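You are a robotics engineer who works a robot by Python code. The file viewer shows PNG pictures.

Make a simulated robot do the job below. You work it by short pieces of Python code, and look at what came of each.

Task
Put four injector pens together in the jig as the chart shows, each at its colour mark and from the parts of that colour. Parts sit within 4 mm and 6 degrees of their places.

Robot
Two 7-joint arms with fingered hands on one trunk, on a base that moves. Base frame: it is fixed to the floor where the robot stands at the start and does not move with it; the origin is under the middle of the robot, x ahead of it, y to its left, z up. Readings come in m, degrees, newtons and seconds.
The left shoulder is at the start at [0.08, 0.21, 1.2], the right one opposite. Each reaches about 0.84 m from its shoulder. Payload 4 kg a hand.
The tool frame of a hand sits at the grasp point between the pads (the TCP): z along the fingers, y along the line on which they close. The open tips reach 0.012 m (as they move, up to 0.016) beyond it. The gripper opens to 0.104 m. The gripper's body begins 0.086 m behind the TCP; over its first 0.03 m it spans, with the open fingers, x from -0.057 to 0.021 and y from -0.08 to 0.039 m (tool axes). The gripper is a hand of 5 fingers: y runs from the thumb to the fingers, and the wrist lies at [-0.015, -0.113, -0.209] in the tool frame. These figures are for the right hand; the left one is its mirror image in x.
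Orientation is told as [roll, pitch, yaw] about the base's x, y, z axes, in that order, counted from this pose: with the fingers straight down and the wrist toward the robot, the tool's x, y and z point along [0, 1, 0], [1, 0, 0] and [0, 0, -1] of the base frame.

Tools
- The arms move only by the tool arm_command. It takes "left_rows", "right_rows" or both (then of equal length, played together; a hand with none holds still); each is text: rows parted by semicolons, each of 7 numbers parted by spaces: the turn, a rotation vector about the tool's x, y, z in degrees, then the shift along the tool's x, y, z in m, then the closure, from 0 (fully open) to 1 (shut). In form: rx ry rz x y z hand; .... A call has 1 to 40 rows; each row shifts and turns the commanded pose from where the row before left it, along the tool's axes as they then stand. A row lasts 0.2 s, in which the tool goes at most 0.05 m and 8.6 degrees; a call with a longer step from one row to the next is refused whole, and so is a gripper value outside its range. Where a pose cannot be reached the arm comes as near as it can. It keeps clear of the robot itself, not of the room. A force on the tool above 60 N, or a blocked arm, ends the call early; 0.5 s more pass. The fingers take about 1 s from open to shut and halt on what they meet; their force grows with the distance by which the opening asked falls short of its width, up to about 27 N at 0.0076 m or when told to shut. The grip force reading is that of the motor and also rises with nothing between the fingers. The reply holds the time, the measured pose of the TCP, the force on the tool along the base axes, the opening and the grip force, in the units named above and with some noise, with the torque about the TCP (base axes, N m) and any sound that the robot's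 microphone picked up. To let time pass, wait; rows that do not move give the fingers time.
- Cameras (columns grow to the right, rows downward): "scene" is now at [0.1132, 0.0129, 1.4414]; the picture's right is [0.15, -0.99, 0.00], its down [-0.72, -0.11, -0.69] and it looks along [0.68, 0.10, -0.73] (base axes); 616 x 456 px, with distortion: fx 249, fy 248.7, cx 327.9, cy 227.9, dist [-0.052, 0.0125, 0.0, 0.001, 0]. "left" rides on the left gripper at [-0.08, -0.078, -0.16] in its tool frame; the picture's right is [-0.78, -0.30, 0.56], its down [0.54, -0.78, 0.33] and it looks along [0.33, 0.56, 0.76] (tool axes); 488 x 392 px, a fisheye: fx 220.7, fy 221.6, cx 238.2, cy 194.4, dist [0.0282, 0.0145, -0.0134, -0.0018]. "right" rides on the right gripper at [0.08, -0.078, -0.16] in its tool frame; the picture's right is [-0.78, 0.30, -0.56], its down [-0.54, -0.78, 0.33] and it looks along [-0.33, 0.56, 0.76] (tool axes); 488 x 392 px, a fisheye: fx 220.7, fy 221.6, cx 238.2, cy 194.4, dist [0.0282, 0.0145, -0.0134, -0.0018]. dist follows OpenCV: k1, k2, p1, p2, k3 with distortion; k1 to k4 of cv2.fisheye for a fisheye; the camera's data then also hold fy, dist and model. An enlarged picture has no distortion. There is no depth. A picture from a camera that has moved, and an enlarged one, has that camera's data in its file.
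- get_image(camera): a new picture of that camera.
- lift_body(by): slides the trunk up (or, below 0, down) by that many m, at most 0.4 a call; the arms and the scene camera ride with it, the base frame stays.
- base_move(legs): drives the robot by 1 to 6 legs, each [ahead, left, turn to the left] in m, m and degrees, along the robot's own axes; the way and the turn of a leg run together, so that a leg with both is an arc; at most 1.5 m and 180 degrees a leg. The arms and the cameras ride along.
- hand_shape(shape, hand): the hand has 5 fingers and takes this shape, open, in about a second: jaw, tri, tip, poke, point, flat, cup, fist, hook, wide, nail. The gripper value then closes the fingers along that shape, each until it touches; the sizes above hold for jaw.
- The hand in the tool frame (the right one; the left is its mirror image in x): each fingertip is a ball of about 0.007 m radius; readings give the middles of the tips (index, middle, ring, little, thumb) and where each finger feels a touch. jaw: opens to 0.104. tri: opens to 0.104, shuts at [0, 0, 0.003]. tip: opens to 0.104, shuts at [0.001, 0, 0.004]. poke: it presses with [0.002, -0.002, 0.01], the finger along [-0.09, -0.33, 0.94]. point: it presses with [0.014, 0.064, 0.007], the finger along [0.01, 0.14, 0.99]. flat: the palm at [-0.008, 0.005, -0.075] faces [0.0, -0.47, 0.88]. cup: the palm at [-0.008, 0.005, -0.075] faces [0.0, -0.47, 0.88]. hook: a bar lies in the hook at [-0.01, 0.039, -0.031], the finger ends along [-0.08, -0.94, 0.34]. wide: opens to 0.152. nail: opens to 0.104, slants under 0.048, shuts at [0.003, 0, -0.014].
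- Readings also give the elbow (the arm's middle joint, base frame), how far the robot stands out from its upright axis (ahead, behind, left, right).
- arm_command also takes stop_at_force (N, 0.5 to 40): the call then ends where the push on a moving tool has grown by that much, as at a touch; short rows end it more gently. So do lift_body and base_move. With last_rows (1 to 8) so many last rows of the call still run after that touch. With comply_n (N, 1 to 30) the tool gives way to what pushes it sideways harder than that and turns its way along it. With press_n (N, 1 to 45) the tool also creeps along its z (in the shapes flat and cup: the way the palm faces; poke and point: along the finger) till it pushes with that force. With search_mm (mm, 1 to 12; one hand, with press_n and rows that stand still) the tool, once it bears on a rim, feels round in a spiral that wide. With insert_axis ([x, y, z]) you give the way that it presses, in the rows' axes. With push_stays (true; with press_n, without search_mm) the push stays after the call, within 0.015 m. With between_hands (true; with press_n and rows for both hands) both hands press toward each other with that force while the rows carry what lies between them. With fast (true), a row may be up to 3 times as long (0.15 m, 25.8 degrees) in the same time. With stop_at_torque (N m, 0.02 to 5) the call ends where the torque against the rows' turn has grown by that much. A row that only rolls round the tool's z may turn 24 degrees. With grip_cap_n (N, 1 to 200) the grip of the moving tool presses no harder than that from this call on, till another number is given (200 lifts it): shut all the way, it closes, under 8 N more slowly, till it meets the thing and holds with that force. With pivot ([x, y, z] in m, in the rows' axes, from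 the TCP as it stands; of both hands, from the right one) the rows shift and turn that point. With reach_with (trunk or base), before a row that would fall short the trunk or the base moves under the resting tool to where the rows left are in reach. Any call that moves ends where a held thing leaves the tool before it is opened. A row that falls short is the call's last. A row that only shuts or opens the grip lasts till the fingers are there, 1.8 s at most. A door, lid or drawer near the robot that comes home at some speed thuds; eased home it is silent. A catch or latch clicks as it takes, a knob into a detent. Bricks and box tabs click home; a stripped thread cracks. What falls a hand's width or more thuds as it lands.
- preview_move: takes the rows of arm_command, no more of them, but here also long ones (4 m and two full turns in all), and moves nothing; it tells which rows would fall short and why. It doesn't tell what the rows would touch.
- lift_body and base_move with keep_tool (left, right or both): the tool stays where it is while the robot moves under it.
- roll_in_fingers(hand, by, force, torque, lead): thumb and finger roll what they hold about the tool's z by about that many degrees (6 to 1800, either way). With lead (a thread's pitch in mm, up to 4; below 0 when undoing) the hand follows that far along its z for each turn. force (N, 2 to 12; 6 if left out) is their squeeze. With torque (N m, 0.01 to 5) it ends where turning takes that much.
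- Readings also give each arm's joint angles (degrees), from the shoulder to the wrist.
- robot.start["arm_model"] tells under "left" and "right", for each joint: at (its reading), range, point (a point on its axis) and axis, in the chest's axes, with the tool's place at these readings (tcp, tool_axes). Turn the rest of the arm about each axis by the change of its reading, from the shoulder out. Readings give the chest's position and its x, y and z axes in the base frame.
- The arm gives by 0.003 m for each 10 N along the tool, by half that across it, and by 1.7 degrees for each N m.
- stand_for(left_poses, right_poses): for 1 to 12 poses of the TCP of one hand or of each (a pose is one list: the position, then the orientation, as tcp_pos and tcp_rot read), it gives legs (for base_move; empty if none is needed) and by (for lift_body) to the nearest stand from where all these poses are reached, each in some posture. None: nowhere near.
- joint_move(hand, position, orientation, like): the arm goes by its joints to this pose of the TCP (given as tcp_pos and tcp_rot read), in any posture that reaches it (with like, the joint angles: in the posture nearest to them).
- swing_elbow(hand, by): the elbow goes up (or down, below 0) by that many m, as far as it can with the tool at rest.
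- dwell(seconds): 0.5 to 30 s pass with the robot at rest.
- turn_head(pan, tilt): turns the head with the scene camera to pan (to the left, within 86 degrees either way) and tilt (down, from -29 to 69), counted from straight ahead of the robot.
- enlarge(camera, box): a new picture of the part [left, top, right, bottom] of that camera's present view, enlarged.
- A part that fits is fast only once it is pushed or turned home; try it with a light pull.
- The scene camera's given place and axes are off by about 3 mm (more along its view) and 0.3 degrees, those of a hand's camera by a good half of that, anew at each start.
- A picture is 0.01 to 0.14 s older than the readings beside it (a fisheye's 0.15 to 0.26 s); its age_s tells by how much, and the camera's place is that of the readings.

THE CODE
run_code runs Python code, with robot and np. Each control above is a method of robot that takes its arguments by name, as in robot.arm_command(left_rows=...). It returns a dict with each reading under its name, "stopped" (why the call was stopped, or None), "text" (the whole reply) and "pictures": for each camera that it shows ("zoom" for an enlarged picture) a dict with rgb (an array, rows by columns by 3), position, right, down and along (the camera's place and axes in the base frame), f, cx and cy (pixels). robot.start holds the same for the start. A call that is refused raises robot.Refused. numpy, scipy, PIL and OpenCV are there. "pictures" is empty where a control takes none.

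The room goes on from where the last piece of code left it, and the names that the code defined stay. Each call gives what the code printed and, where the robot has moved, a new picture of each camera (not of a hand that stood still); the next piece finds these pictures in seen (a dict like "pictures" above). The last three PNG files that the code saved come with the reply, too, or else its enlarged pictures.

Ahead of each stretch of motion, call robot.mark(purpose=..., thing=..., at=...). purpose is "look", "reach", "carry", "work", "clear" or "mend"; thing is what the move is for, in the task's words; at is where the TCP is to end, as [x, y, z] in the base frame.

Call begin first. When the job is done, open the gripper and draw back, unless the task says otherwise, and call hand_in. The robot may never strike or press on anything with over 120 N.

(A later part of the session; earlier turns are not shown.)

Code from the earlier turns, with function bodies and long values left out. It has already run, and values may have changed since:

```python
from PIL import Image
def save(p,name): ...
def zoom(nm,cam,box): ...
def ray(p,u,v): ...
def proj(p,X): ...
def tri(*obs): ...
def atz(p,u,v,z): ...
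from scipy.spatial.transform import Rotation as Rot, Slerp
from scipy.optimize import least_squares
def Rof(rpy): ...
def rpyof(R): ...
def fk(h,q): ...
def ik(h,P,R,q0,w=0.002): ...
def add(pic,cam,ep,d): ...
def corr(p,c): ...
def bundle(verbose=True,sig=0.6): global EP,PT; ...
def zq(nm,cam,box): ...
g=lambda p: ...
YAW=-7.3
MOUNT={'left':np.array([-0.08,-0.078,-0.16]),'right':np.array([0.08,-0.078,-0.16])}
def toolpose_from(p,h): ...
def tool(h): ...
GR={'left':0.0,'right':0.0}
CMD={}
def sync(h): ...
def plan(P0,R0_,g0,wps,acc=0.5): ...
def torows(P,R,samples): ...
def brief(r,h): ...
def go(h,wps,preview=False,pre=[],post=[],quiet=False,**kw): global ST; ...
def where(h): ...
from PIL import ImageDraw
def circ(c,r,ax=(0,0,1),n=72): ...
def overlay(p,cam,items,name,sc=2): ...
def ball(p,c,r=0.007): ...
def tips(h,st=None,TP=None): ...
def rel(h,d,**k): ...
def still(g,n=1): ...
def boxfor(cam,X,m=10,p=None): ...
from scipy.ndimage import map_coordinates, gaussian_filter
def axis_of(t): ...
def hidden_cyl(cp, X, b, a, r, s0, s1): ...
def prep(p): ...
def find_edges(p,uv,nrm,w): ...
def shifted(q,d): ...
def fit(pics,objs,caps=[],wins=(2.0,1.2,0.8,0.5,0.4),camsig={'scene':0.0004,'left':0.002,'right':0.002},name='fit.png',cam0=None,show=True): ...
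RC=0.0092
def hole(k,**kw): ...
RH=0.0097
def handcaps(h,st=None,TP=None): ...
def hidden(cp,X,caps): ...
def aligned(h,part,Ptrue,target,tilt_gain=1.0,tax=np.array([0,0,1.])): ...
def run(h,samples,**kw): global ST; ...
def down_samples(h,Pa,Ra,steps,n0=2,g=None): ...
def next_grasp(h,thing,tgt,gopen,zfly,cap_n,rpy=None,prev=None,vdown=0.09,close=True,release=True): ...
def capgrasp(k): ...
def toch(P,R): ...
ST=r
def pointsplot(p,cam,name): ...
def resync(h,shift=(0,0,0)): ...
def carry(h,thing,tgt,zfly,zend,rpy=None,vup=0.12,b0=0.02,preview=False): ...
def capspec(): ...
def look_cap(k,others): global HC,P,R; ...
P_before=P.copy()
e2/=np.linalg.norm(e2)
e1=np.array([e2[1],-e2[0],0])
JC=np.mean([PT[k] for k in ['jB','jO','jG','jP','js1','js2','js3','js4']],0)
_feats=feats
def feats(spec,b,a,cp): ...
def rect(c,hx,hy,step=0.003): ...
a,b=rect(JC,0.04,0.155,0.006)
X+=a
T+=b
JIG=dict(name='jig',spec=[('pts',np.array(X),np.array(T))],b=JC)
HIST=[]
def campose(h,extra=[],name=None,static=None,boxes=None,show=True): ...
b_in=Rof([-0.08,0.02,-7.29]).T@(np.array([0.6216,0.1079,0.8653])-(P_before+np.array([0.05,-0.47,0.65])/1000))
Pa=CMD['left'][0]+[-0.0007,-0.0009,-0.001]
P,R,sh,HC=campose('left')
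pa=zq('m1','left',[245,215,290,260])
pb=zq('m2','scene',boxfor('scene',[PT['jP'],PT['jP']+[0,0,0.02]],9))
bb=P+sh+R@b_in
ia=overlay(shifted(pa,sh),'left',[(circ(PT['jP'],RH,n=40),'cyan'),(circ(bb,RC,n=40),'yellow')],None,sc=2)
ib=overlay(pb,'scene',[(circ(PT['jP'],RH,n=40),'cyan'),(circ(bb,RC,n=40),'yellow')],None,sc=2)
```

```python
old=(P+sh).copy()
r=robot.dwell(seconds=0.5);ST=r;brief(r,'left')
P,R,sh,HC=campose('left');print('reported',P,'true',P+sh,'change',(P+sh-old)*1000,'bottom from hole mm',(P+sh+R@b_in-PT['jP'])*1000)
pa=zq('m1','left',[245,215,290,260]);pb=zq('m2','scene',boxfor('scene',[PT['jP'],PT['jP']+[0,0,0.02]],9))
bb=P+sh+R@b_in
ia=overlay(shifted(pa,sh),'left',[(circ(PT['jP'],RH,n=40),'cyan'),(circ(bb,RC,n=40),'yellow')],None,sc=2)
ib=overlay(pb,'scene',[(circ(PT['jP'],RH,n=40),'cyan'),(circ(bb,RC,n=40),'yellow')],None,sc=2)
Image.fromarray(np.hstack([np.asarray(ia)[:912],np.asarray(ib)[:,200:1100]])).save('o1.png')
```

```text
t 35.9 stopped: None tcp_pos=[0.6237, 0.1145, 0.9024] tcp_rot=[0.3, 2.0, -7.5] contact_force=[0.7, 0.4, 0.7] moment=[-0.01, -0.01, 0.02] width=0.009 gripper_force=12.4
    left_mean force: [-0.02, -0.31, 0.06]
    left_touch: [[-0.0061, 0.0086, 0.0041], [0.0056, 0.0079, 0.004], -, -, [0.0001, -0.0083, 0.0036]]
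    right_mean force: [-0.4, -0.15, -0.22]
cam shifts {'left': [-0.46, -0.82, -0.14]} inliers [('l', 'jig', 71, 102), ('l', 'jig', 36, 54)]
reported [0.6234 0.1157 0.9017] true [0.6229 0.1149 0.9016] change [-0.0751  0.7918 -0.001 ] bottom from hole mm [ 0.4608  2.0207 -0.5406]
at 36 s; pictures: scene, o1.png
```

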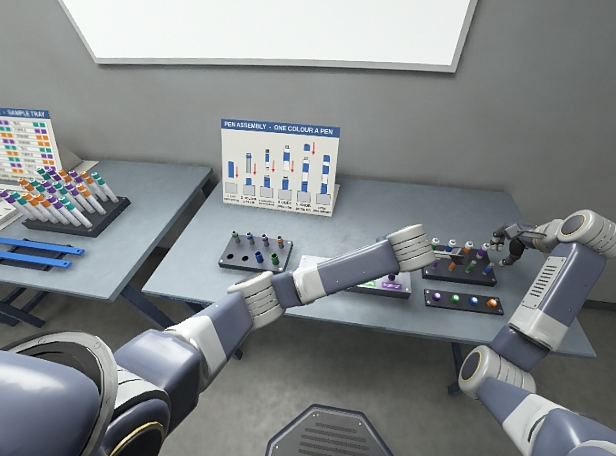

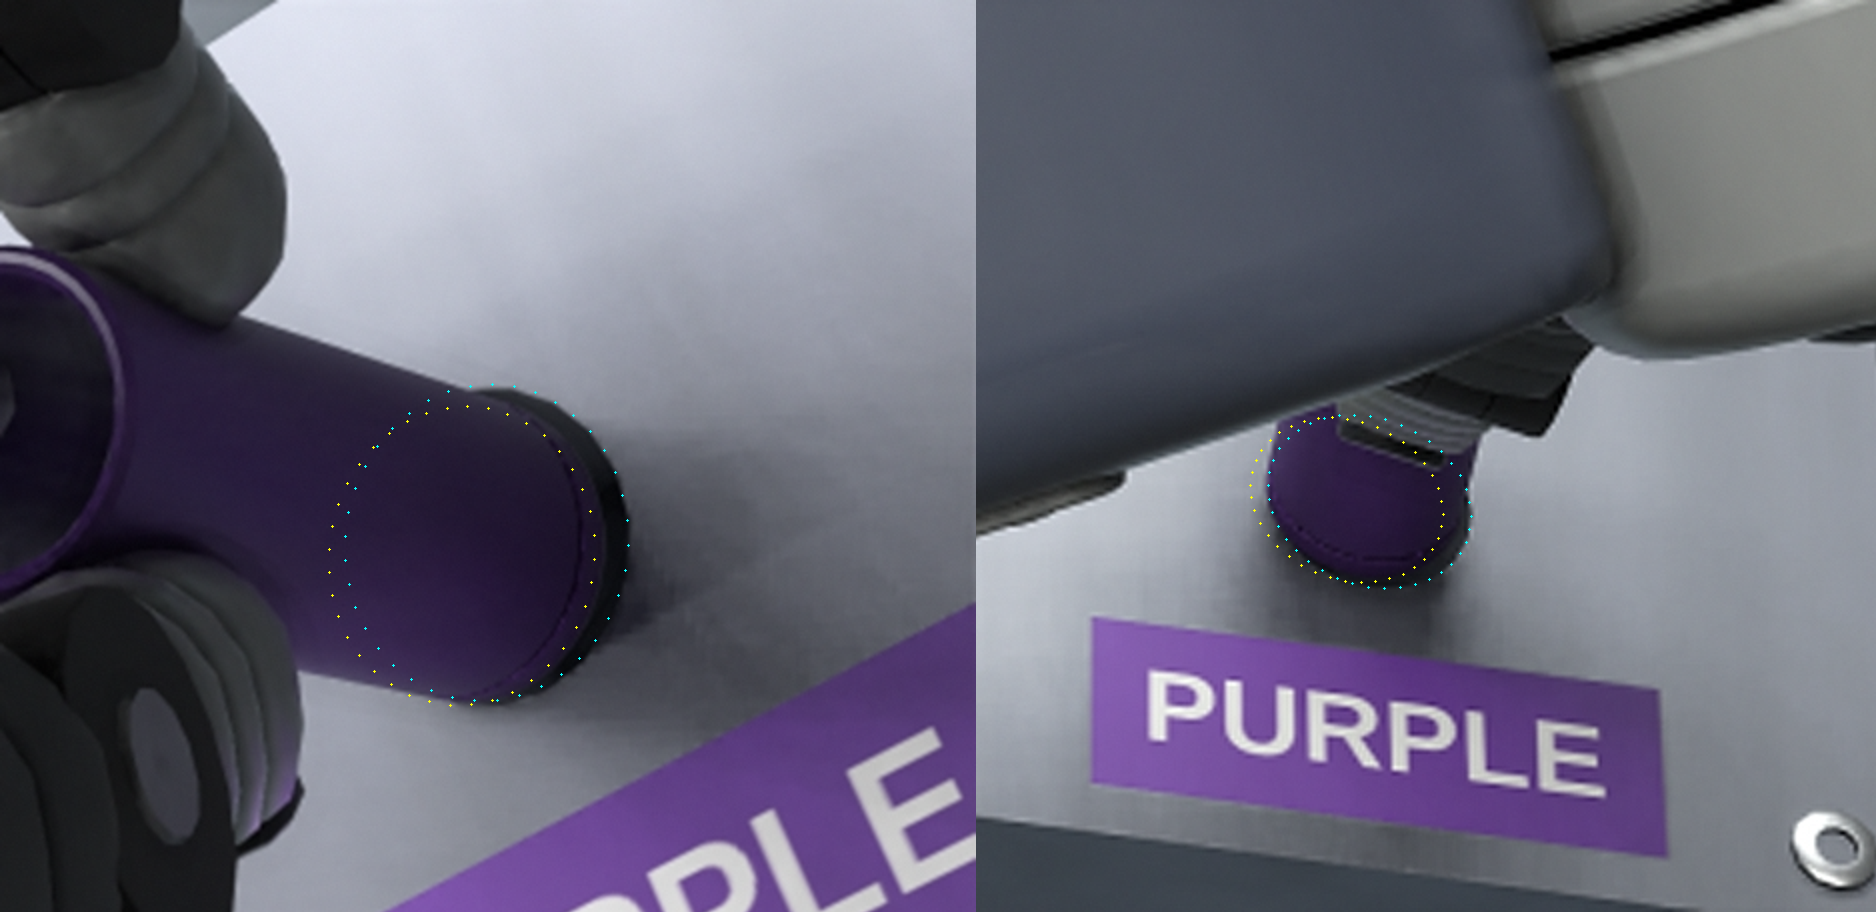

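```python
CMD['left']=(P+sh,CMD['left'][1])
Pa=CMD['left'][0]+[-0.0007,-0.0016,0.0003]
robot.mark(purpose='carry',thing='purple cap',at=[0.622,0.113,0.872])
r=run('left',down_samples('left',Pa,CMD['left'][1],[0,0.001,0.0015,0.0025,0.005,0.005,0.005,0.005,0.003,0.002],n0=1),stop_at_force=5)
where('left');P,R,sh,HC=campose('left');print('bottom from hole mm',(P+sh+R@b_in-PT['jP'])*1000)
save(zq('b4','left',[215,190,315,290]),'b4.png')
```

```text
t 38.4 stopped: None tcp_pos=[0.623, 0.1132, 0.8731] tcp_rot=[0.3, 2.0, -7.5] contact_force=[-2.6, -0.7, 2.1] moment=[-0.02, 0.03, 0.04] width=0.0081 gripper_force=12.3
    left_touch: [[-0.0068, 0.008, 0.0044], [0.0043, 0.0078, 0.0027], -, -, [-0.0006, -0.0084, 0.0029]]
    left joints allow a turn about the tool's z of: [140.0, -90.0]
left tool [0.623  0.1133 0.8722] [ 0.21  2.01 -7.52] minus cmd mm [0.8  0.02 0.29] reading minus tool [ 0.  -0.1  0.9]
cam shifts {'left': [0.76, 0.79, -1.65]} inliers [('l', 'jig', 60, 73), ('l', 'jig', 33, 34)]
bottom from hole mm [  1.2975   1.1695 -31.5986]
at 38 s; pictures: scene, left, b4.png
```

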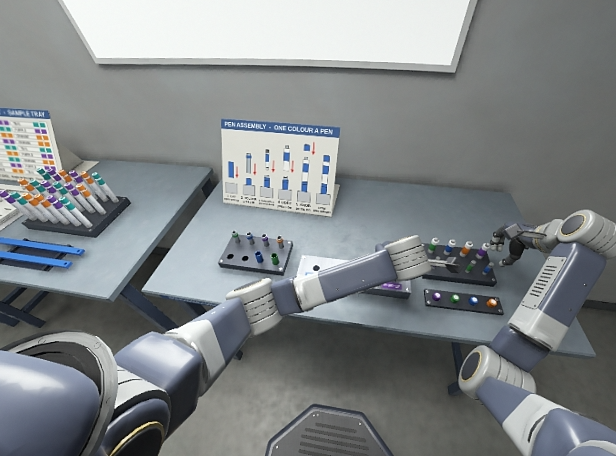

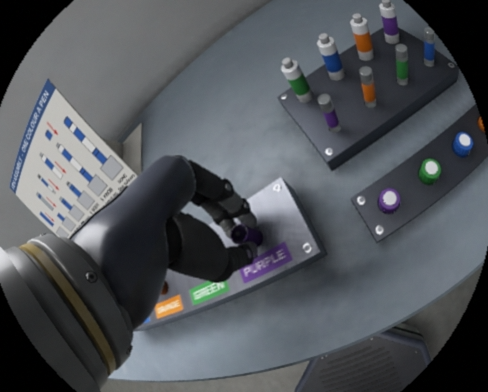

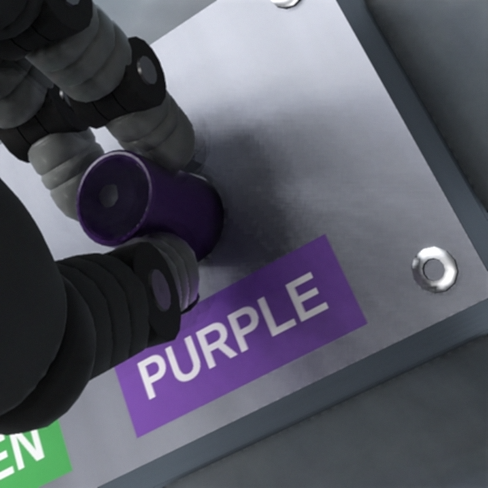

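```python
CMD['left']=(np.array([0.6240,0.1137,0.8719]),CMD['left'][1])
def capgrasp(k): return np.array([PT[k][0]+0.0006,PT[k][1]-0.0003,0.872])
r=next_grasp('left','blue cap',capgrasp('cB'),0.58,0.925,12,prev='purple cap')
where('left');print(ST['left_fingertips'])
a=zq('a4','left',[215,190,315,290]);b=zq('s1','scene',[292,235,416,315])
Image.fromarray(np.hstack([a['rgb'][:456],b['rgb']])).save('o1.png')
```

```text
t 40.1 stopped: None tcp_pos=[0.6232, 0.1136, 0.8726] tcp_rot=[0.3, 2.0, -7.5] contact_force=[-1.6, 0.0, -0.7] moment=[-0.02, -0.01, -0.04] width=0.0449 gripper_force=0.1
    left_mean force: [-0.47, -0.36, 0.59]
    right_mean force: [-0.05, 0.24, 0.12]
    left joints allow a turn about the tool's z of: [140.0, -90.0]
t 46.5 stopped: None tcp_pos=[0.6809, 0.4907, 0.8715] tcp_rot=[0.2, 0.3, -7.5] contact_force=[0.7, 1.3, 1.2] moment=[0.01, -0.02, 0.0] width=0.0098 gripper_force=12.0
    left_mean force: [0.18, 0.05, -0.07]
    left_touch: [[-0.0074, 0.0103, 0.0043], [0.0049, 0.0036, 0.0052], -, -, [-0.0022, -0.0075, 0.003]]
    right_mean force: [0.03, -0.05, -0.04]
    left joints allow a turn about the tool's z of: [190.0, -80.0]
left tool [0.682  0.49   0.8717] [ 0.16  0.26 -7.55] minus cmd mm [ 1.13  1.84 -0.33] reading minus tool [-1.1  0.7 -0.2]
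[[-0.009, 0.0138, 0.0037], [0.009, 0.0063, 0.0031], [0.0254, -0.0054, -0.0648], [0.0368, -0.0058, -0.0706], [0.0003, -0.012, 0.0023]]
at 46 s; pictures: scene, left, o1.png
```

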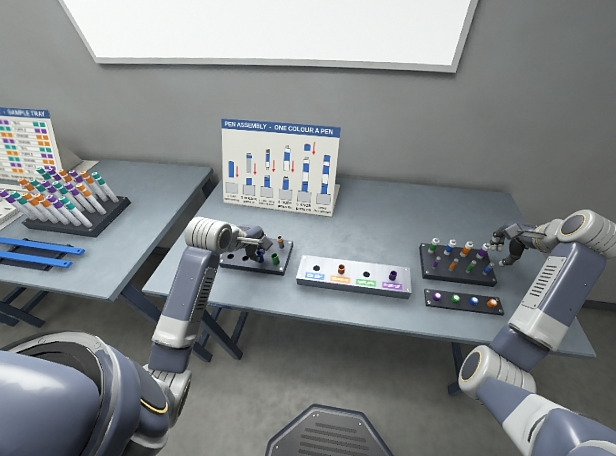

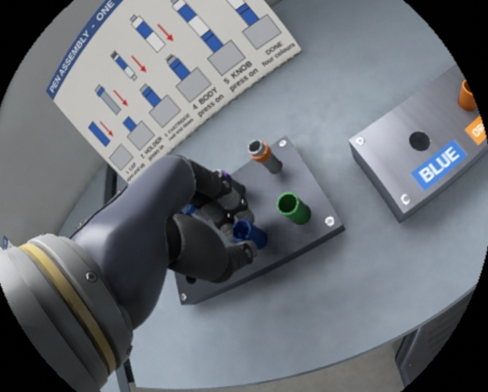

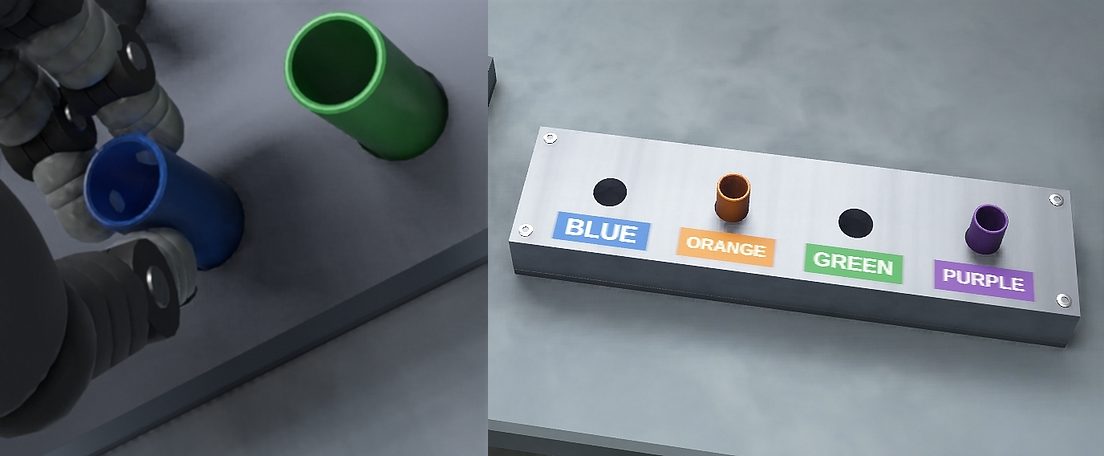

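```python
import inspect
def prep(p,mode=None):
    key='lab'+(mode or '')
    if key not in p:
        im=np.asarray(p['rgb']).astype(np.float32);im=np.stack([gaussian_filter(im[...,k],0.8 if not mode else 1.1) for k in range(3)])
        if mode=='chroma':
            m=im.mean(0);im=(im-m)/(m+25)*120
        p[key]=im
    return p[key]
def find_edges(p,uv,nrm,w,mode=None):
    im=prep(p,mode);t=np.arange(-w-1,w+1.01,0.5);tg=np.stack([-nrm[:,1],nrm[:,0]],1)
    prof=0
    for o in (-1.5,0,1.5):
        S=uv[:,None]+t[None,:,None]*nrm[:,None]+o*tg[:,None]
        prof=prof+np.stack([map_coordinates(c,[S[...,1],S[...,0]],order=1,mode='nearest') for c in im],-1)/3
    G=np.linalg.norm(prof[:,2:]-prof[:,:-2],axis=2);tt=t[1:-1]
    loc=np.zeros_like(G,bool);loc[:,1:-1]=(G[:,1:-1]>=G[:,:-2])&(G[:,1:-1]>G[:,2:])
    sc=np.sqrt(G)*np.exp(-0.5*(tt/(0.8*w))**2)*loc*(G>(3.0 if mode else 1.8));i=np.clip(sc.argmax(1),1,len(tt)-2);k=np.arange(len(uv))
    g0,g1,g2=G[k,i-1],G[k,i],G[k,i+1];off=tt[i]+0.25*(g0-g2)/np.minimum(g0-2*g1+g2,-1e-6)
    H,W=im.shape[1:];ok=(sc.max(1)>0.5)&(uv[:,0]>3)&(uv[:,0]<W-4)&(uv[:,1]>3)&(uv[:,1]<H-4)
    return uv+np.clip(off,-w,w)[:,None]*nrm,ok
def posed(q,d):
    q=dict(q);q['position']=q['position']+d[:3]
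    if len(d)>3:
        Rr=Rot.from_rotvec(d[3:]).as_matrix()
        for k in ('right','down','along'): q[k]=Rr@q[k]
    return q
def fit(pics,objs,caps=[],wins=(2.0,1.2,0.8,0.5,0.4),camsig={},name='fit.png',cam0=None,show=True,fixcam=False):
    Q=[corr(p,p['cam']) for p in pics];cams=sorted({p['cam'] for p in pics})
    free=[i for i,o in enumerate(objs) if o.get('sb') is not None]
    c0={c:np.r_[(cam0 or {}).get(c,[]),np.zeros(6)][:6] for c in cams}
    x0=np.concatenate([np.r_[objs[i]['b'],objs[i].get('t',[0,0])] for i in free]+[c0[c] for c in cams])
    sg=np.concatenate([np.r_[objs[i]['sb'],[objs[i].get('st',0.05)]*2] for i in free]+[([1e-6]*6 if fixcam else [camsig.get(c,0.001 if c=='scene' else 0.0015)]*3+[0.0008 if c=='scene' else 0.0015]*3) for c in cams])
    x=x0.copy()
    for j,i in enumerate(free):
        if 'b0' in objs[i]: x[5*j:5*j+3]=objs[i]['b0']
        if 't0' in objs[i]: x[5*j+3:5*j+5]=objs[i]['t0']
    def un(x):
        st=[(np.array(o['b'],float),axis_of(o.get('t',[0,0]))) for o in objs]
        for j,i in enumerate(free): st[i]=(x[5*j:5*j+3],axis_of(x[5*j+3:5*j+5]))
        return st,{c:x[5*len(free)+6*k:5*len(free)+6*k+6] for k,c in enumerate(cams)}
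    def ofeats(o,b,a,cp):
        parts=[feats([f],b,a,cp) for f in o['spec']]
        md=np.concatenate([[m]*len(pp[0]) for m,pp in zip(o.get('modes',[0]*len(parts)),parts)])
        return np.vstack([pp[0] for pp in parts]),np.vstack([pp[1] for pp in parts]),md
    for w in wins:
        st,cs=un(x);M=[]
        for k,(p,q) in enumerate(zip(pics,Q)):
            q=posed(q,cs[p['cam']]);cp=q['position']
            for i,o in enumerate(objs):
                if not o['spec'] or p['cam'] in o.get('skip',()): continue
                X,Tn,md=ofeats(o,*st[i],cp)
                front=((X-cp)@q['along'])>0.02
                uv=proj(q,X);H,W=p['rgb'].shape[:2]
                ins=front&(uv[:,0]>3)&(uv[:,0]<W-4)&(uv[:,1]>3)&(uv[:,1]<H-4)
                if not ins.any(): continue
                tg=proj(q,X+Tn*1e-4)-uv;tg/=np.linalg.norm(tg,axis=1)[:,None];nrm=np.stack([-tg[:,1],tg[:,0]],1)
                ppm=np.median(np.linalg.norm(proj(q,X+q['down']*1e-3)-uv,axis=1)[ins])
                hd=hidden(cp,X,caps)|~ins
                for i2,o2 in enumerate(objs):
                    for r_,s0,s1 in o2.get('solid',[]):
                        v=~hd
                        if v.any(): hd[v]=hidden_cyl(cp,X[v],*st[i2],*((r_+0.0005,s0-0.0005,s1) if i2!=i else (r_-0.0006,s0+0.0006,s1-0.0006)))
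                E_,ok=find_edges(p,uv,nrm,max(w*ppm,1.8))
                if md.any():
                    E2,ok2=find_edges(p,uv,nrm,max(w*ppm,1.8),'chroma');E_[md>0]=E2[md>0];ok[md>0]=ok2[md>0]
                ok&=~hd
                if ok.any(): M.append((k,i,ok,E_[ok],nrm[ok],ppm))
        def f(x,split=False):
            st,cs=un(x);res=[];QQ=[posed(q,cs[p['cam']]) for p,q in zip(pics,Q)]
            for k,i,ok,E_,nrm,ppm in M:
                q=QQ[k];X=ofeats(objs[i],*st[i],q['position'])[0]
                d=((np.atleast_2d(proj(q,X[ok]))-E_)*nrm).sum(1)/ppm
                if split: res.append(d);continue
                c=max(0.15,w*0.3);res.append(np.sign(d)*c*np.sqrt(np.log1p((d/c)**2))/0.4)
            return res if split else np.concatenate(res+[(x-x0)/sg])
        s=least_squares(f,x,x_scale=sg,max_nfev=15);x=s.x
    st,cs=un(x);sd=np.sqrt(np.diag(np.linalg.inv(s.jac.T@s.jac)))
    out=[dict(o,b=st[i][0].copy(),t=st[i][1][:2]/st[i][1][2],a=st[i][1]) for i,o in enumerate(objs)]
    for o in out: o.pop('b0',None);o.pop('t0',None)
    if show:
        for j,i in enumerate(free): print(objs[i].get('name',i),'b',st[i][0],'tilt deg',np.degrees(out[i]['t']).round(2),'sd mm',(sd[5*j:5*j+3]*1000).round(2))
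        print(('' if fixcam else 'cam '+str({c:(v*1000).round(1).tolist() for c,v in cs.items()})),'inl',' '.join('%s:%s %d/%d'%(pics[m[0]]['cam'][0],objs[m[1]].get('name',m[1]),int((abs(d)<0.25).sum()),len(d)) for m,d in zip(M,f(x,True))))
    if name:
        ims=[]
        for k,p in enumerate(pics):
            if p.get('noshow'): continue
            sc=600/p['rgb'].shape[0];im=Image.fromarray(np.asarray(p['rgb'])).resize((int(p['rgb'].shape[1]*sc),600),Image.BICUBIC);dr=ImageDraw.Draw(im)
            for kk,i,ok,E_,nrm,ppm in M:
                if kk!=k: continue
                q=posed(Q[k],cs[p['cam']]);X=ofeats(objs[i],*st[i],q['position'])[0]
                for (u,v) in (np.atleast_2d(proj(q,X[ok]))+0.5)*sc-0.5: dr.ellipse([u-1,v-1,u+1,v+1],fill=objs[i].get('col','yellow' if i in free else 'cyan'))
            a=np.asarray(im);ims.append(a if a.shape[1]<=600 else a[:,a.shape[1]//2-300:a.shape[1]//2+300])
        Image.fromarray(np.hstack(ims)).save(name)
    return out,cs
def handcaps(h,st=None,TP=None):
    P,R=TP or tool(h);t=np.array((st or ST)[h+'_fingertips']);m=1 if h=='right' else -1
    c=[(t[4],t[4]+[0,-0.016,-0.008],0.0092),(t[4]+[0,-0.016,-0.008],np.array([-0.003*m,-0.034,-0.045]),0.011),
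       (np.array([-0.003*m,-0.034,-0.045]),np.array([-0.01*m,-0.03,-0.09]),0.014),(np.array([-0.015*m,-0.03,-0.1]),np.array([-0.015*m,-0.113,-0.209]),0.028)]
    for i in (0,1): c.append((t[i],t[i]+[0,0.014,-0.018],0.0075))
    return [(P+R@a,P+R@b,r) for a,b,r in c]
def mir(h,b): return b if h=='left' else [476-b[2],b[1],476-b[0],b[3]]
def locate(h,static=None,scene=True,show=False):
    """camera corrections from fixed landmarks, and the true tool pose"""
    P,R=tool(h);HC=handcaps(h,TP=(P,R))
    pics=[zq('w0',h,mir(h,[195,150,355,310])),zq('w1',h,mir(h,[290,130,420,260])),zq('w3',h,mir(h,[140,240,260,360]))]
    if scene: pics.append(zq('w2','scene',[292,235,416,315]))
    o,cs=fit(pics,static or [JIG],HC,wins=(2.5,1.5,0.8,0.5),name=None,show=show)
    Rr=Rot.from_rotvec(cs[h][3:]).as_matrix();Rt=Rr@R;Pt=pics[0]['position']+cs[h][:3]-Rt@MOUNT[h]
    HIST.append((h,ST['clock'],Pt,CMD[h][0].copy()))
    print('t',ST['clock'],'true',Pt,'true-cmd mm',((Pt-CMD[h][0])*1000).round(2),'rep-cmd',((P-CMD[h][0])*1000).round(1),'rpy',rpyof(Rt).round(2))
    return Pt,Rt,cs,handcaps(h,TP=(Pt,Rt))
def capobj(**k): return dict(dict(name='cap',spec=[('sil',RC,0.002,0.05),('arc',RC-0.0002,0,-80,80),('arc',RC,0.052,95,265)],modes=[1,1,1],solid=[(RC,0,0.052)]),**k)
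def look_cap(k,loc,b_in=(0,0,0.0465)):
    Pt,Rt,cs,HC=loc
    pics=[zq('m1','left',[215,190,315,290]),zq('m2','scene',boxfor('scene',[PT[k],PT[k]+[0,0,0.04]],14))]
    o,_=fit(pics,[capobj(b=Pt+Rt@np.array(b_in),sb=[0.003,0.003,0.0012],st=0.06),hole(k)],HC,wins=(3,2,1.2,0.8,0.5,0.4),cam0=cs,fixcam=True)
    print('offset mm',(o[0]['b']-PT[k])*1000,'bottom in tool',Rt.T@(o[0]['b']-Pt))
    return o[0]
tg=PT['jB']+[0,0.0025,0.0465+0.007]
r=carry('left','blue cap',tg,0.935,0.873);print(ST['left_joint angles'])
loc=locate('left',show=True)
for i in range(4):
    ST=robot.dwell(seconds=0.5);loc=locate('left')
part=look_cap('jB',loc,(-0.0025,0.001,0.0455))
```

```text
t 48.9 stopped: None tcp_pos=[0.6472, 0.323, 0.9073] tcp_rot=[0.2, 0.4, -7.5] contact_force=[-0.2, 0.3, 0.7] moment=[0.03, -0.01, 0.04] width=0.0086 gripper_force=12.1
    left_mean force: [0.22, 0.43, 0.15]
    left_touch: [[-0.0083, 0.0095, 0.0045], [0.0039, 0.0046, 0.0037], -, -, [-0.0009, -0.0071, 0.0031]]
    right_mean force: [-0.02, 0.06, 0.02]
    left joints allow a turn about the tool's z of: [210.0, -40.0]
[30.6, 35.2, -60.8, 108.1, 10.6, -93.5, 37.5]
cam {'left': [-0.1, 0.1, -0.4, -0.4, -0.0, 1.6], 'scene': [-0.8, -0.0, 0.4, -0.3, -0.1, 0.3]} inl l:jig 107/151 l:jig 119/161 l:jig 20/25 s:jig 255/365
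t 48.9 true [0.6468 0.3218 0.9086] true-cmd mm [-1.73 -1.43 -1.22] rep-cmd [-1.5 -1.6 -0.8] rpy [ 0.18  0.37 -7.44]
t 49.4 true [0.6466 0.3218 0.9085] true-cmd mm [-1.86 -1.48 -1.28] rep-cmd [-1.5 -1.5 -0.5] rpy [ 0.14  0.34 -7.46]
t 49.9 true [0.6467 0.3218 0.9087] true-cmd mm [-1.81 -1.47 -1.13] rep-cmd [-1.4 -1.5 -0.5] rpy [ 0.15  0.33 -7.47]
t 50.4 true [0.6467 0.3218 0.9087] true-cmd mm [-1.8  -1.46 -1.13] rep-cmd [-1.4 -1.5 -0.5] rpy [ 0.15  0.33 -7.47]
t 51.0 true [0.6467 0.3218 0.9086] true-cmd mm [-1.83 -1.46 -1.16] rep-cmd [-1.5 -1.5 -0.5] rpy [ 0.15  0.34 -7.47]
cap b [0.6453 0.3203 0.8645] tilt deg [ 1.52 -2.21] sd mm [0.16 0.1  0.27]
 inl l:cap 74/84 l:jB 21/21 s:cap 68/70 s:jB 18/20
offset mm [-3.1476 -0.459   8.2078] bottom in tool [-0.0018 -0.0009  0.0441]
at 51 s; pictures: scene, left, fit.png
```

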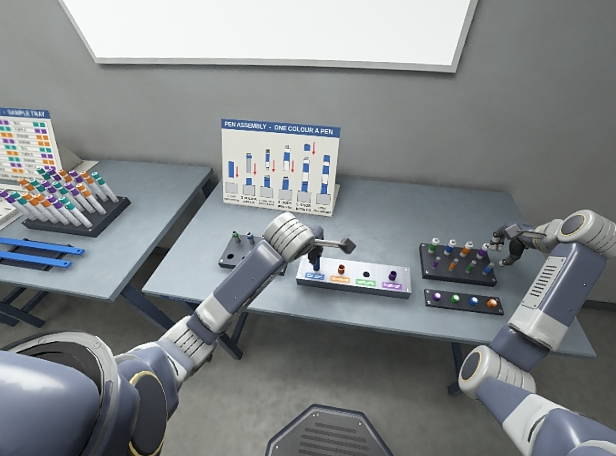

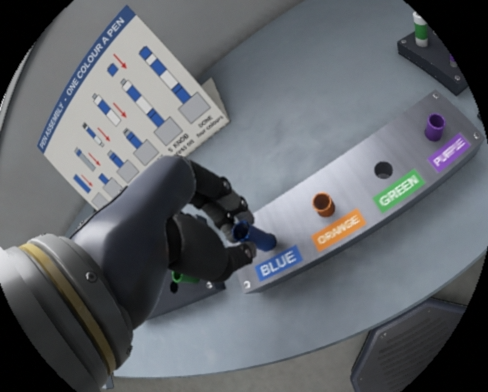

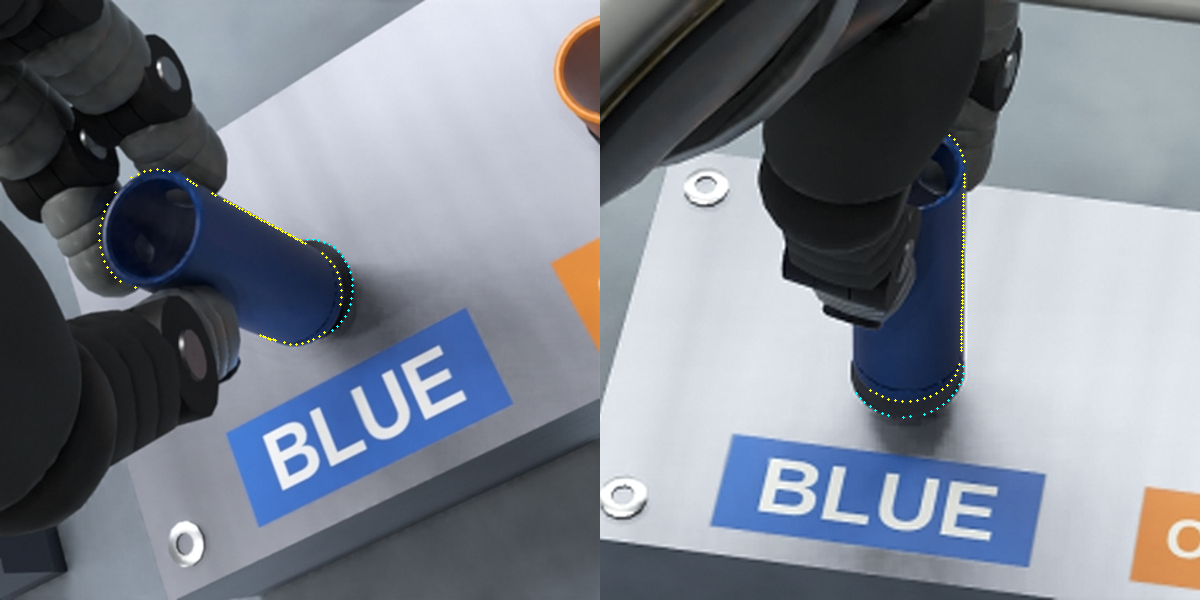

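```python
def inhand(part,loc):
    Pt,Rt=loc[:2];return Rt.T@(part['b']-Pt),Rt.T@part['a']
def step_to(h,part,Pt,target,n=3,tilt_gain=1.0,tax=np.array([0,0,1.])):
    Pa,Ra=aligned(h,part,Pt,target,tilt_gain,tax);P,R=CMD[h]
    print('cmd step mm',((Pa-P)*1000).round(2),'rpy',rpyof(Ra).round(2))
    sl=Slerp([0,1],Rot.from_matrix([R,Ra]));fr={2:[0.65,1],3:[0.45,0.85,1],4:[0.3,0.65,0.9,1]}[n]
    s=[(P+(Pa-P)*f,sl(f).as_matrix(),GR[h]) for f in fr];s.append(s[-1])
    return run(h,s)
def brief(r,h):
    keys=['tcp_pos','tcp_rot','contact_force','width','gripper_force']
    print('t',r['clock'],*[f"{k}={np.round(r[h+'_'+k],4).tolist()}" for k in keys])
    known=('clock','left_tcp','right_tcp','left_contact_force','right_contact_force','left_moment','right_moment','left_width','right_width','left_gripper','right_gripper','left_shape','right_shape','left_fingertips','right_fingertips','left_joint','right_joint','left joints','right joints','left_elbow','right_elbow','trunk travel','robot x','stands out','chest','head pan',('right' if h=='left' else 'left')+'_mean')
    for l in r['text'].split('\n'):
        if not l.startswith(known): print('   ',l)
IH=inhand(part,loc)
r=step_to('left',part,loc[0],PT['jB']+[0,0,0.0025])
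loc=locate('left');Pt,Rt=loc[:2]
print('by hand pose: offset',(Pt+Rt@IH[0]-PT['jB'])*1000,np.degrees(Rt@IH[1])[:2])
part=look_cap('jB',loc,IH[0])
```

```text
cmd step mm [ 1.98  2.16 -5.78] rpy [-2.   -1.79 -7.27]
t 51.8 tcp_pos=[0.6495, 0.3233, 0.904] tcp_rot=[-1.8, -1.6, -7.6] contact_force=[-0.4, 0.5, 0.1] width=0.0081 gripper_force=11.9
    left_touch: [[-0.0081, 0.0086, 0.0051], [0.0045, 0.0041, 0.0044], -, -, [-0.001, -0.0083, 0.0032]]
t 51.8 true [0.6492 0.3252 0.9037] true-cmd mm [-1.23 -0.23 -0.29] rep-cmd [-0.7 -0.4 -0.3] rpy [-1.86 -1.68 -7.45]
by hand pose: offset [0.7665 1.1947 3.372 ] [-0.2239  0.0468]
cap b [0.6482 0.3214 0.861 ] tilt deg [-0.56 -0.14] sd mm [0.23 0.11 0.34]
 inl l:cap 60/82 l:jB 10/20 s:cap 69/70 s:jB 20/24
offset mm [-0.3038  0.6094  4.6882] bottom in tool [-0.0025 -0.0018  0.0428]
at 52 s; pictures: scene, left, fit.png
```

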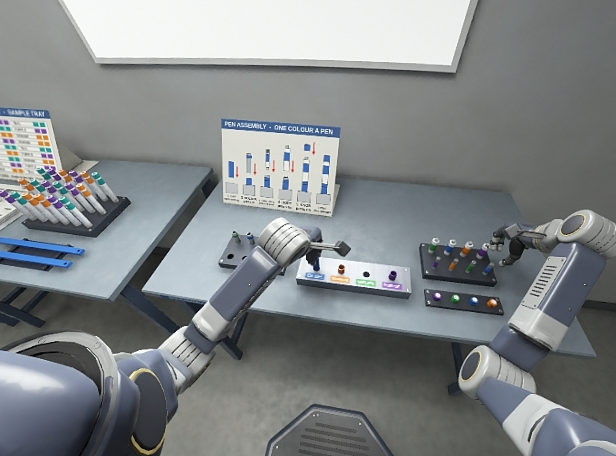

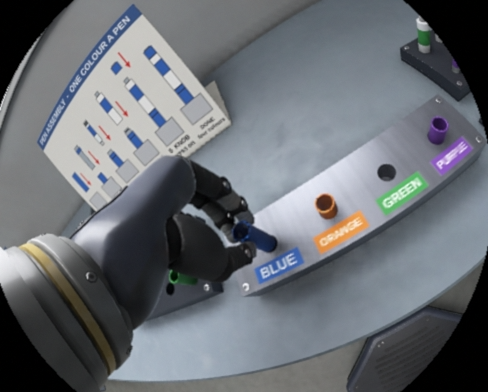

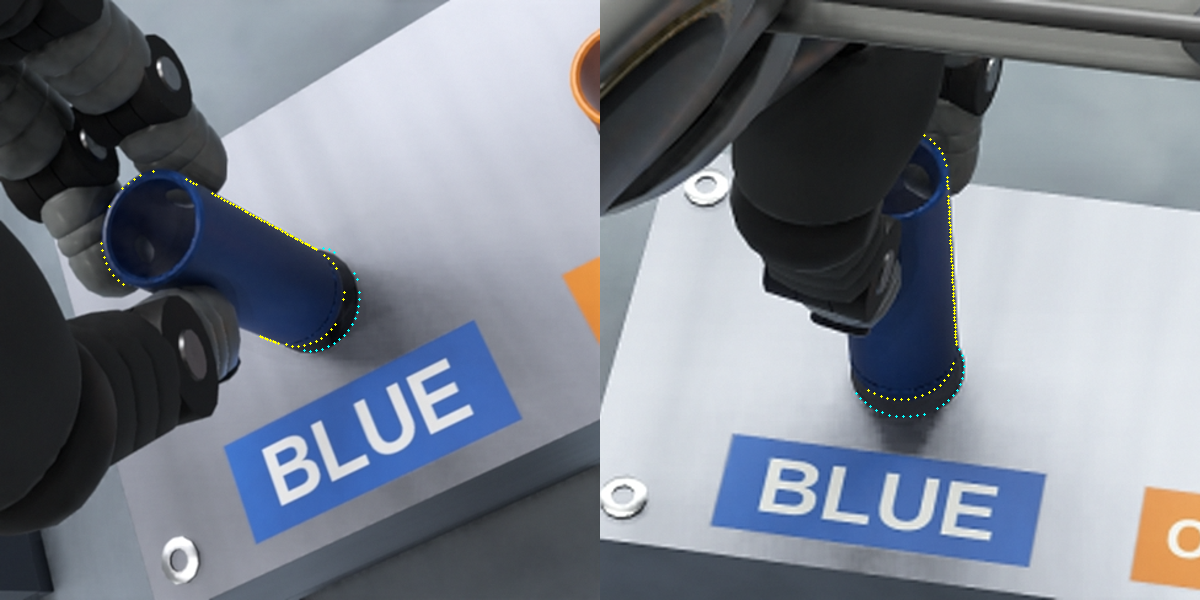

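```python
loc=locate('left',show=True);Pt,Rt=loc[:2]
print('by hand pose: offset',(Pt+Rt@IH[0]-PT['jB'])*1000,np.degrees(Rt@IH[1])[:2])
part=look_cap('jB',loc,IH[0])
ST=robot.dwell(seconds=0.5)
loc=locate('left',show=True);Pt,Rt=loc[:2]
print('by hand pose: offset',(Pt+Rt@IH[0]-PT['jB'])*1000,np.degrees(Rt@IH[1])[:2])
part=look_cap('jB',loc,IH[0])
```

```text
cam {'left': [-0.4, -0.0, 0.3, -0.7, 0.5, 1.5], 'scene': [-0.8, -0.0, 0.4, -0.3, -0.1, 0.3]} inl l:jig 122/148 l:jig 116/160 l:jig 25/25 s:jig 252/362
t 51.8 true [0.6492 0.325  0.904 ] true-cmd mm [-1.3  -0.36 -0.05] rep-cmd [-0.7 -0.4 -0.3] rpy [-1.88 -1.65 -7.46]
by hand pose: offset [0.6697 1.0583 3.6152] [-0.1872  0.0542]
cap b [0.6483 0.3214 0.8609] tilt deg [-0.42 -0.12] sd mm [0.22 0.11 0.33]
 inl l:cap 61/87 l:jB 11/25 s:cap 67/70 s:jB 20/24
offset mm [-0.2066  0.6144  4.5694] bottom in tool [-0.0024 -0.0016  0.0432]
cam {'left': [-0.6, -0.2, 0.0, -0.5, 0.1, 0.8], 'scene': [-0.8, -0.1, 0.4, -0.3, -0.1, 0.3]} inl l:jig 106/145 l:jig 117/158 l:jig 24/25 s:jig 250/364
t 52.3 true [0.649  0.325  0.9034] true-cmd mm [-1.42 -0.41 -0.58] rep-cmd [-0.8 -0.2 -0.5] rpy [-1.84 -1.59 -7.45]
by hand pose: offset [0.5173 1.0437 3.0807] [-0.1355  0.0166]
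cap b [0.6489 0.3219 0.8594] tilt deg [-0.03 -0.19] sd mm [0.17 0.1  0.31]
 inl l:cap 78/92 l:jB 27/27 s:cap 67/70 s:jB 21/23
offset mm [0.454  1.1797 3.0782] bottom in tool [-0.0016 -0.0009  0.0441]
at 52 s; pictures: scene, fit.png
```

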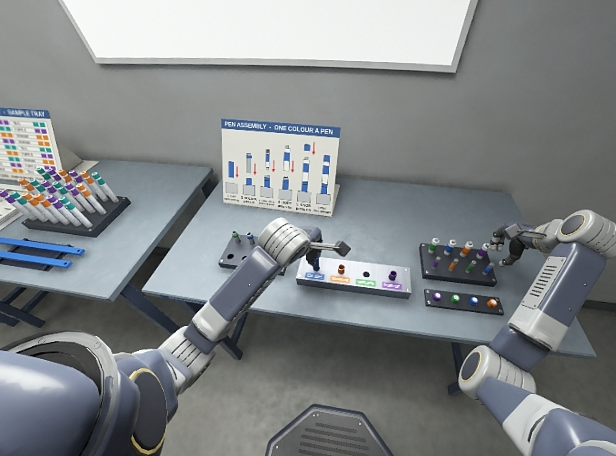

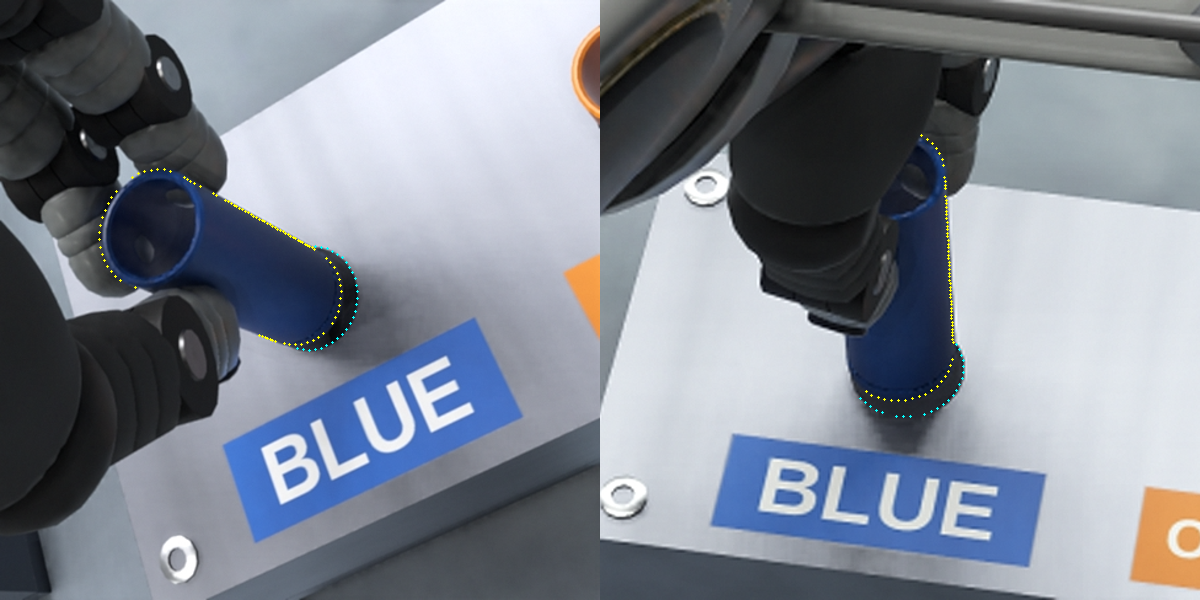

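```python
def sink(h,corr_xy,steps,force=5,**kw):
    P,R=CMD[h];Pa=P+[corr_xy[0],corr_xy[1],0]
    s=[(Pa-[0,0,z],R,GR[h]) for z in np.cumsum(steps)]
    r=run(h,s,stop_at_force=force,**kw)
    if r['stopped']:
        CMD[h]=(np.array([Pa[0],Pa[1],tool(h)[0][2]]),R)
    return r
robot.mark(purpose='carry',thing='blue cap',at=[0.648,0.321,0.871])
r=sink('left',(-0.0006,-0.0012),[0.0005,0.0015,0.002,0.003,0.005,0.005,0.005,0.005,0.004,0.002])
where('left')
save(zq('b4','left',[215,190,315,290]),'b4.png')
```

```text
t 54.8 tcp_pos=[0.6507, 0.3235, 0.8701] tcp_rot=[-1.8, -1.6, -7.5] contact_force=[-0.2, 1.4, 0.7] width=0.0081 gripper_force=11.6
    left_touch: [[-0.0082, 0.0088, 0.0043], [0.0035, 0.0034, 0.0063], -, -, [-0.0025, -0.0079, 0.0035]]
left tool [0.6489 0.3243 0.8708] [-1.77 -1.51 -7.51] minus cmd mm [-0.99  0.12 -0.2 ] reading minus tool [ 1.8 -0.8 -0.7]
at 55 s; pictures: scene, left, b4.png
```

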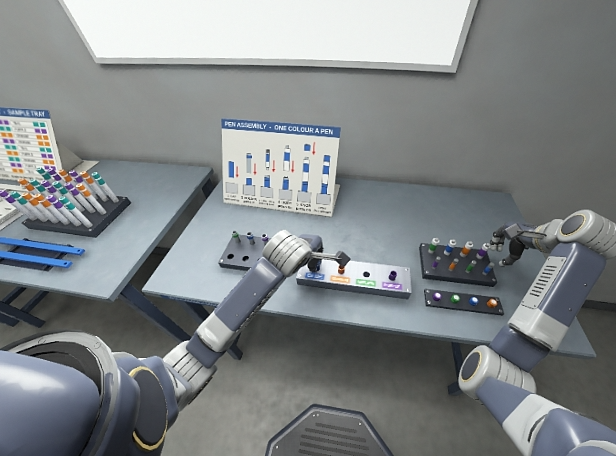

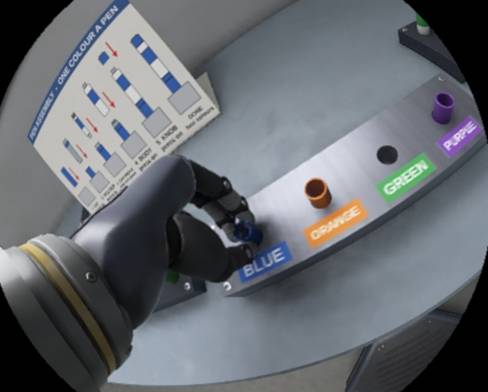

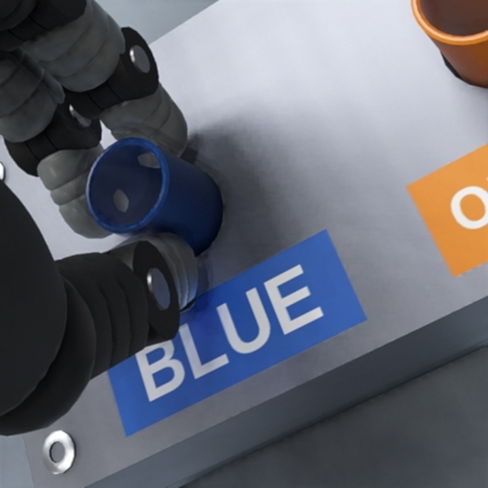

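```python
def release(h,g,prev):
    P=CMD[h][0];robot.mark(purpose='clear',thing=prev,at=[float(x) for x in P])
    return run(h,[(CMD[h][0],CMD[h][1],g)])
def approach(h,thing,tgt,zhover,zfly,g=None,rpy=None,nstill=2):
    P=CMD[h][0];rpy=[0,0,YAW] if rpy is None else rpy;g=GR[h] if g is None else g
    wp=[dict(p=[P[0],P[1],zfly],v=0.15,b=0.02),dict(p=[tgt[0],tgt[1],zfly],rpy=rpy,b=0.022,g=g),dict(p=[tgt[0],tgt[1],zhover],v=0.1)]
    robot.mark(purpose='reach',thing=thing,at=[float(x) for x in tgt])
    return go(h,wp,post=still(g,nstill))
def grip_at(h,tgt,cap_n,gain=0.7,Ptrue=None):
    P=tool(h)[0] if Ptrue is None else Ptrue;err=P-CMD[h][0];print('hover error mm',(err*1000).round(2))
    t=np.array(tgt)-err*gain
    r=go(h,[dict(p=t,v=0.07)],post=still(GR[h])+still(1),grip_cap_n=cap_n)
    P=tool(h)[0];print('at grasp minus target mm',((P-tgt)*1000).round(2),'tips',np.array(ST[h+'_fingertips'])[[0,1,4]].tolist())
    return r
def capgrasp(k): return np.array([PT[k][0],PT[k][1],0.872])
release('left',0.58,'blue cap')
approach('left','green cap',capgrasp('cG'),0.897,0.915)
grip_at('left',capgrasp('cG'),12)
a=zq('a4','left',[215,190,315,290]);b=zq('s1','scene',[292,235,416,315])
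Image.fromarray(np.hstack([a['rgb'][:456],b['rgb']])).save('o1.png')
```

```text
t 56.5 tcp_pos=[0.6503, 0.323, 0.8692] tcp_rot=[-1.8, -1.6, -7.5] contact_force=[0.2, -0.2, -0.2] width=0.043 gripper_force=0.0
    left_mean force: [0.02, 0.75, 0.61]
t 58.5 tcp_pos=[0.675, 0.4409, 0.8965] tcp_rot=[0.0, -0.1, -7.2] contact_force=[0.0, 0.4, 0.1] width=0.043 gripper_force=0.1
    left_mean force: [0.1, 0.02, -0.04]
hover error mm [ 0.21  0.92 -1.67]
t 61.4 tcp_pos=[0.6737, 0.4397, 0.8729] tcp_rot=[0.2, 0.0, -7.2] contact_force=[0.3, -0.3, 0.0] width=0.0113 gripper_force=11.8
    left_mean force: [-0.09, -0.16, 0.15]
    left_touch: [[-0.0046, 0.0054, 0.0038], [0.0079, 0.0091, 0.004], -, -, [0.001, -0.0081, 0.0017]]
at grasp minus target mm [-0.41  0.35  1.11] tips [[-0.0088, 0.0068, 0.0026], [0.0092, 0.0128, 0.0038], [-0.002, -0.0129, 0.0025]]
at 61 s; pictures: scene, left, o1.png
```

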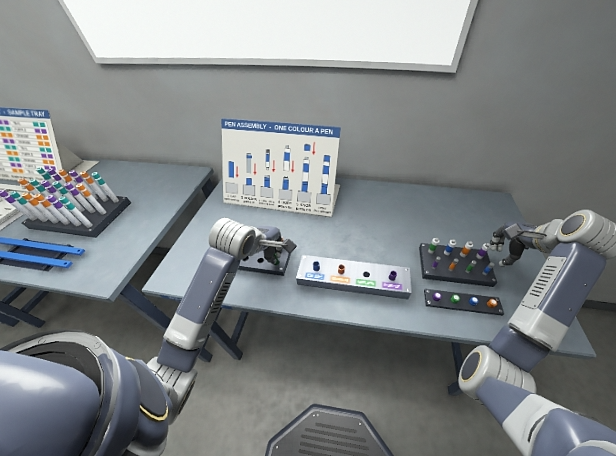

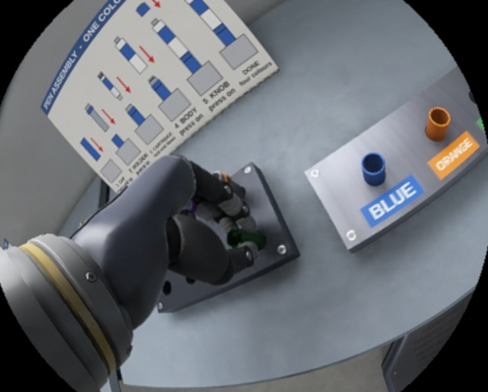

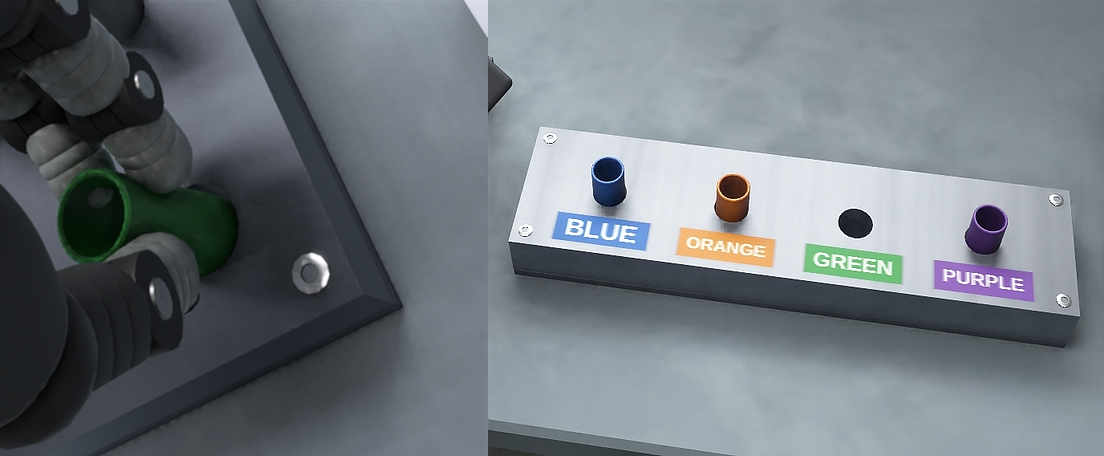

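```python
def carry(h,thing,tgt,zfly,zend,rpy=None,vup=0.12,b0=0.02,preview=False,nstill=3):
    P=CMD[h][0];rpy=[0,0,YAW] if rpy is None else rpy
    wp=[dict(p=[P[0],P[1],zfly],v=vup,b=b0),dict(p=[tgt[0],tgt[1],zfly],rpy=rpy,b=0.025),dict(p=list(tgt),v=0.09)]
    if preview: return go(h,wp,preview=True)
    robot.mark(purpose='carry',thing=thing,at=[float(tgt[0]),float(tgt[1]),float(zend)])
    return go(h,wp,post=still(GR[h],nstill))
def step_to(h,part,Pt,target,n=3,tilt_gain=1.0,tax=np.array([0,0,1.]),relax=0.0):
    Pa,Ra=aligned(h,part,Pt,target,tilt_gain,tax);P,R=CMD[h]
    Pa=Pa+relax*(Pt-P)*[1,1,0]
    print('cmd step mm',((Pa-P)*1000).round(2),'rpy',rpyof(Ra).round(2))
    sl=Slerp([0,1],Rot.from_matrix([R,Ra]));fr={2:[0.65,1],3:[0.45,0.85,1],4:[0.3,0.65,0.9,1]}[n]
    s=[(P+(Pa-P)*f,sl(f).as_matrix(),GR[h]) for f in fr];s+=[s[-1]]*3
    return run(h,s)
def lean(h,obj,name=None,wins=(5,3,2,1.2,0.8,0.5)):
    """held part from the hand camera alone (before the carry)"""
    P,R=tool(h);p=zq('g1',h,mir(h,[215,190,315,290]))
    o,_=fit([p],[obj(P,R)],handcaps(h,TP=(P,R)),wins=wins,fixcam=True,name=name)
    print('bottom in tool',R.T@(o[0]['b']-P),'axis in tool',np.degrees(R.T@o[0]['a'])[:2]);return R.T@(o[0]['b']-P),R.T@o[0]['a']
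bi,ai=lean('left',lambda P,R:capobj(spec=[('sil',RC,0.02,0.05),('arc',RC,0.052,95,265)],modes=[1,1],b=PT['cG']-[0,0,0.052],sb=[0.0008,0.0008,0.0003],st=0.1,t0=[-0.03,0.04]),name='o1.png')
def hand_for(bi,ai,target,yaw=YAW):
    R=Rof([0,0,yaw]);Rc=Rot.from_rotvec(np.cross(R@ai,[0,0,1.])).as_matrix();R=Rc@R
    return np.array(target)-R@bi,list(rpyof(R))
tg,rpy=hand_for(bi,ai,PT['jG']+[0,0,0.008]);print(tg,rpy)
```

```text
cap b [0.6743 0.4411 0.8263] tilt deg [0.13 7.18] sd mm [0.61 0.6  0.3 ]
 inl l:cap 31/36
bottom in tool [-0.0003  0.0004  0.0468] axis in tool [ 7.263 -0.765]
[0.6302 0.1763 0.9108] [np.float64(7.263457844755242), np.float64(0.7629958443535827), np.float64(-7.251571442856798)]
at 61 s; pictures: o1.png
```

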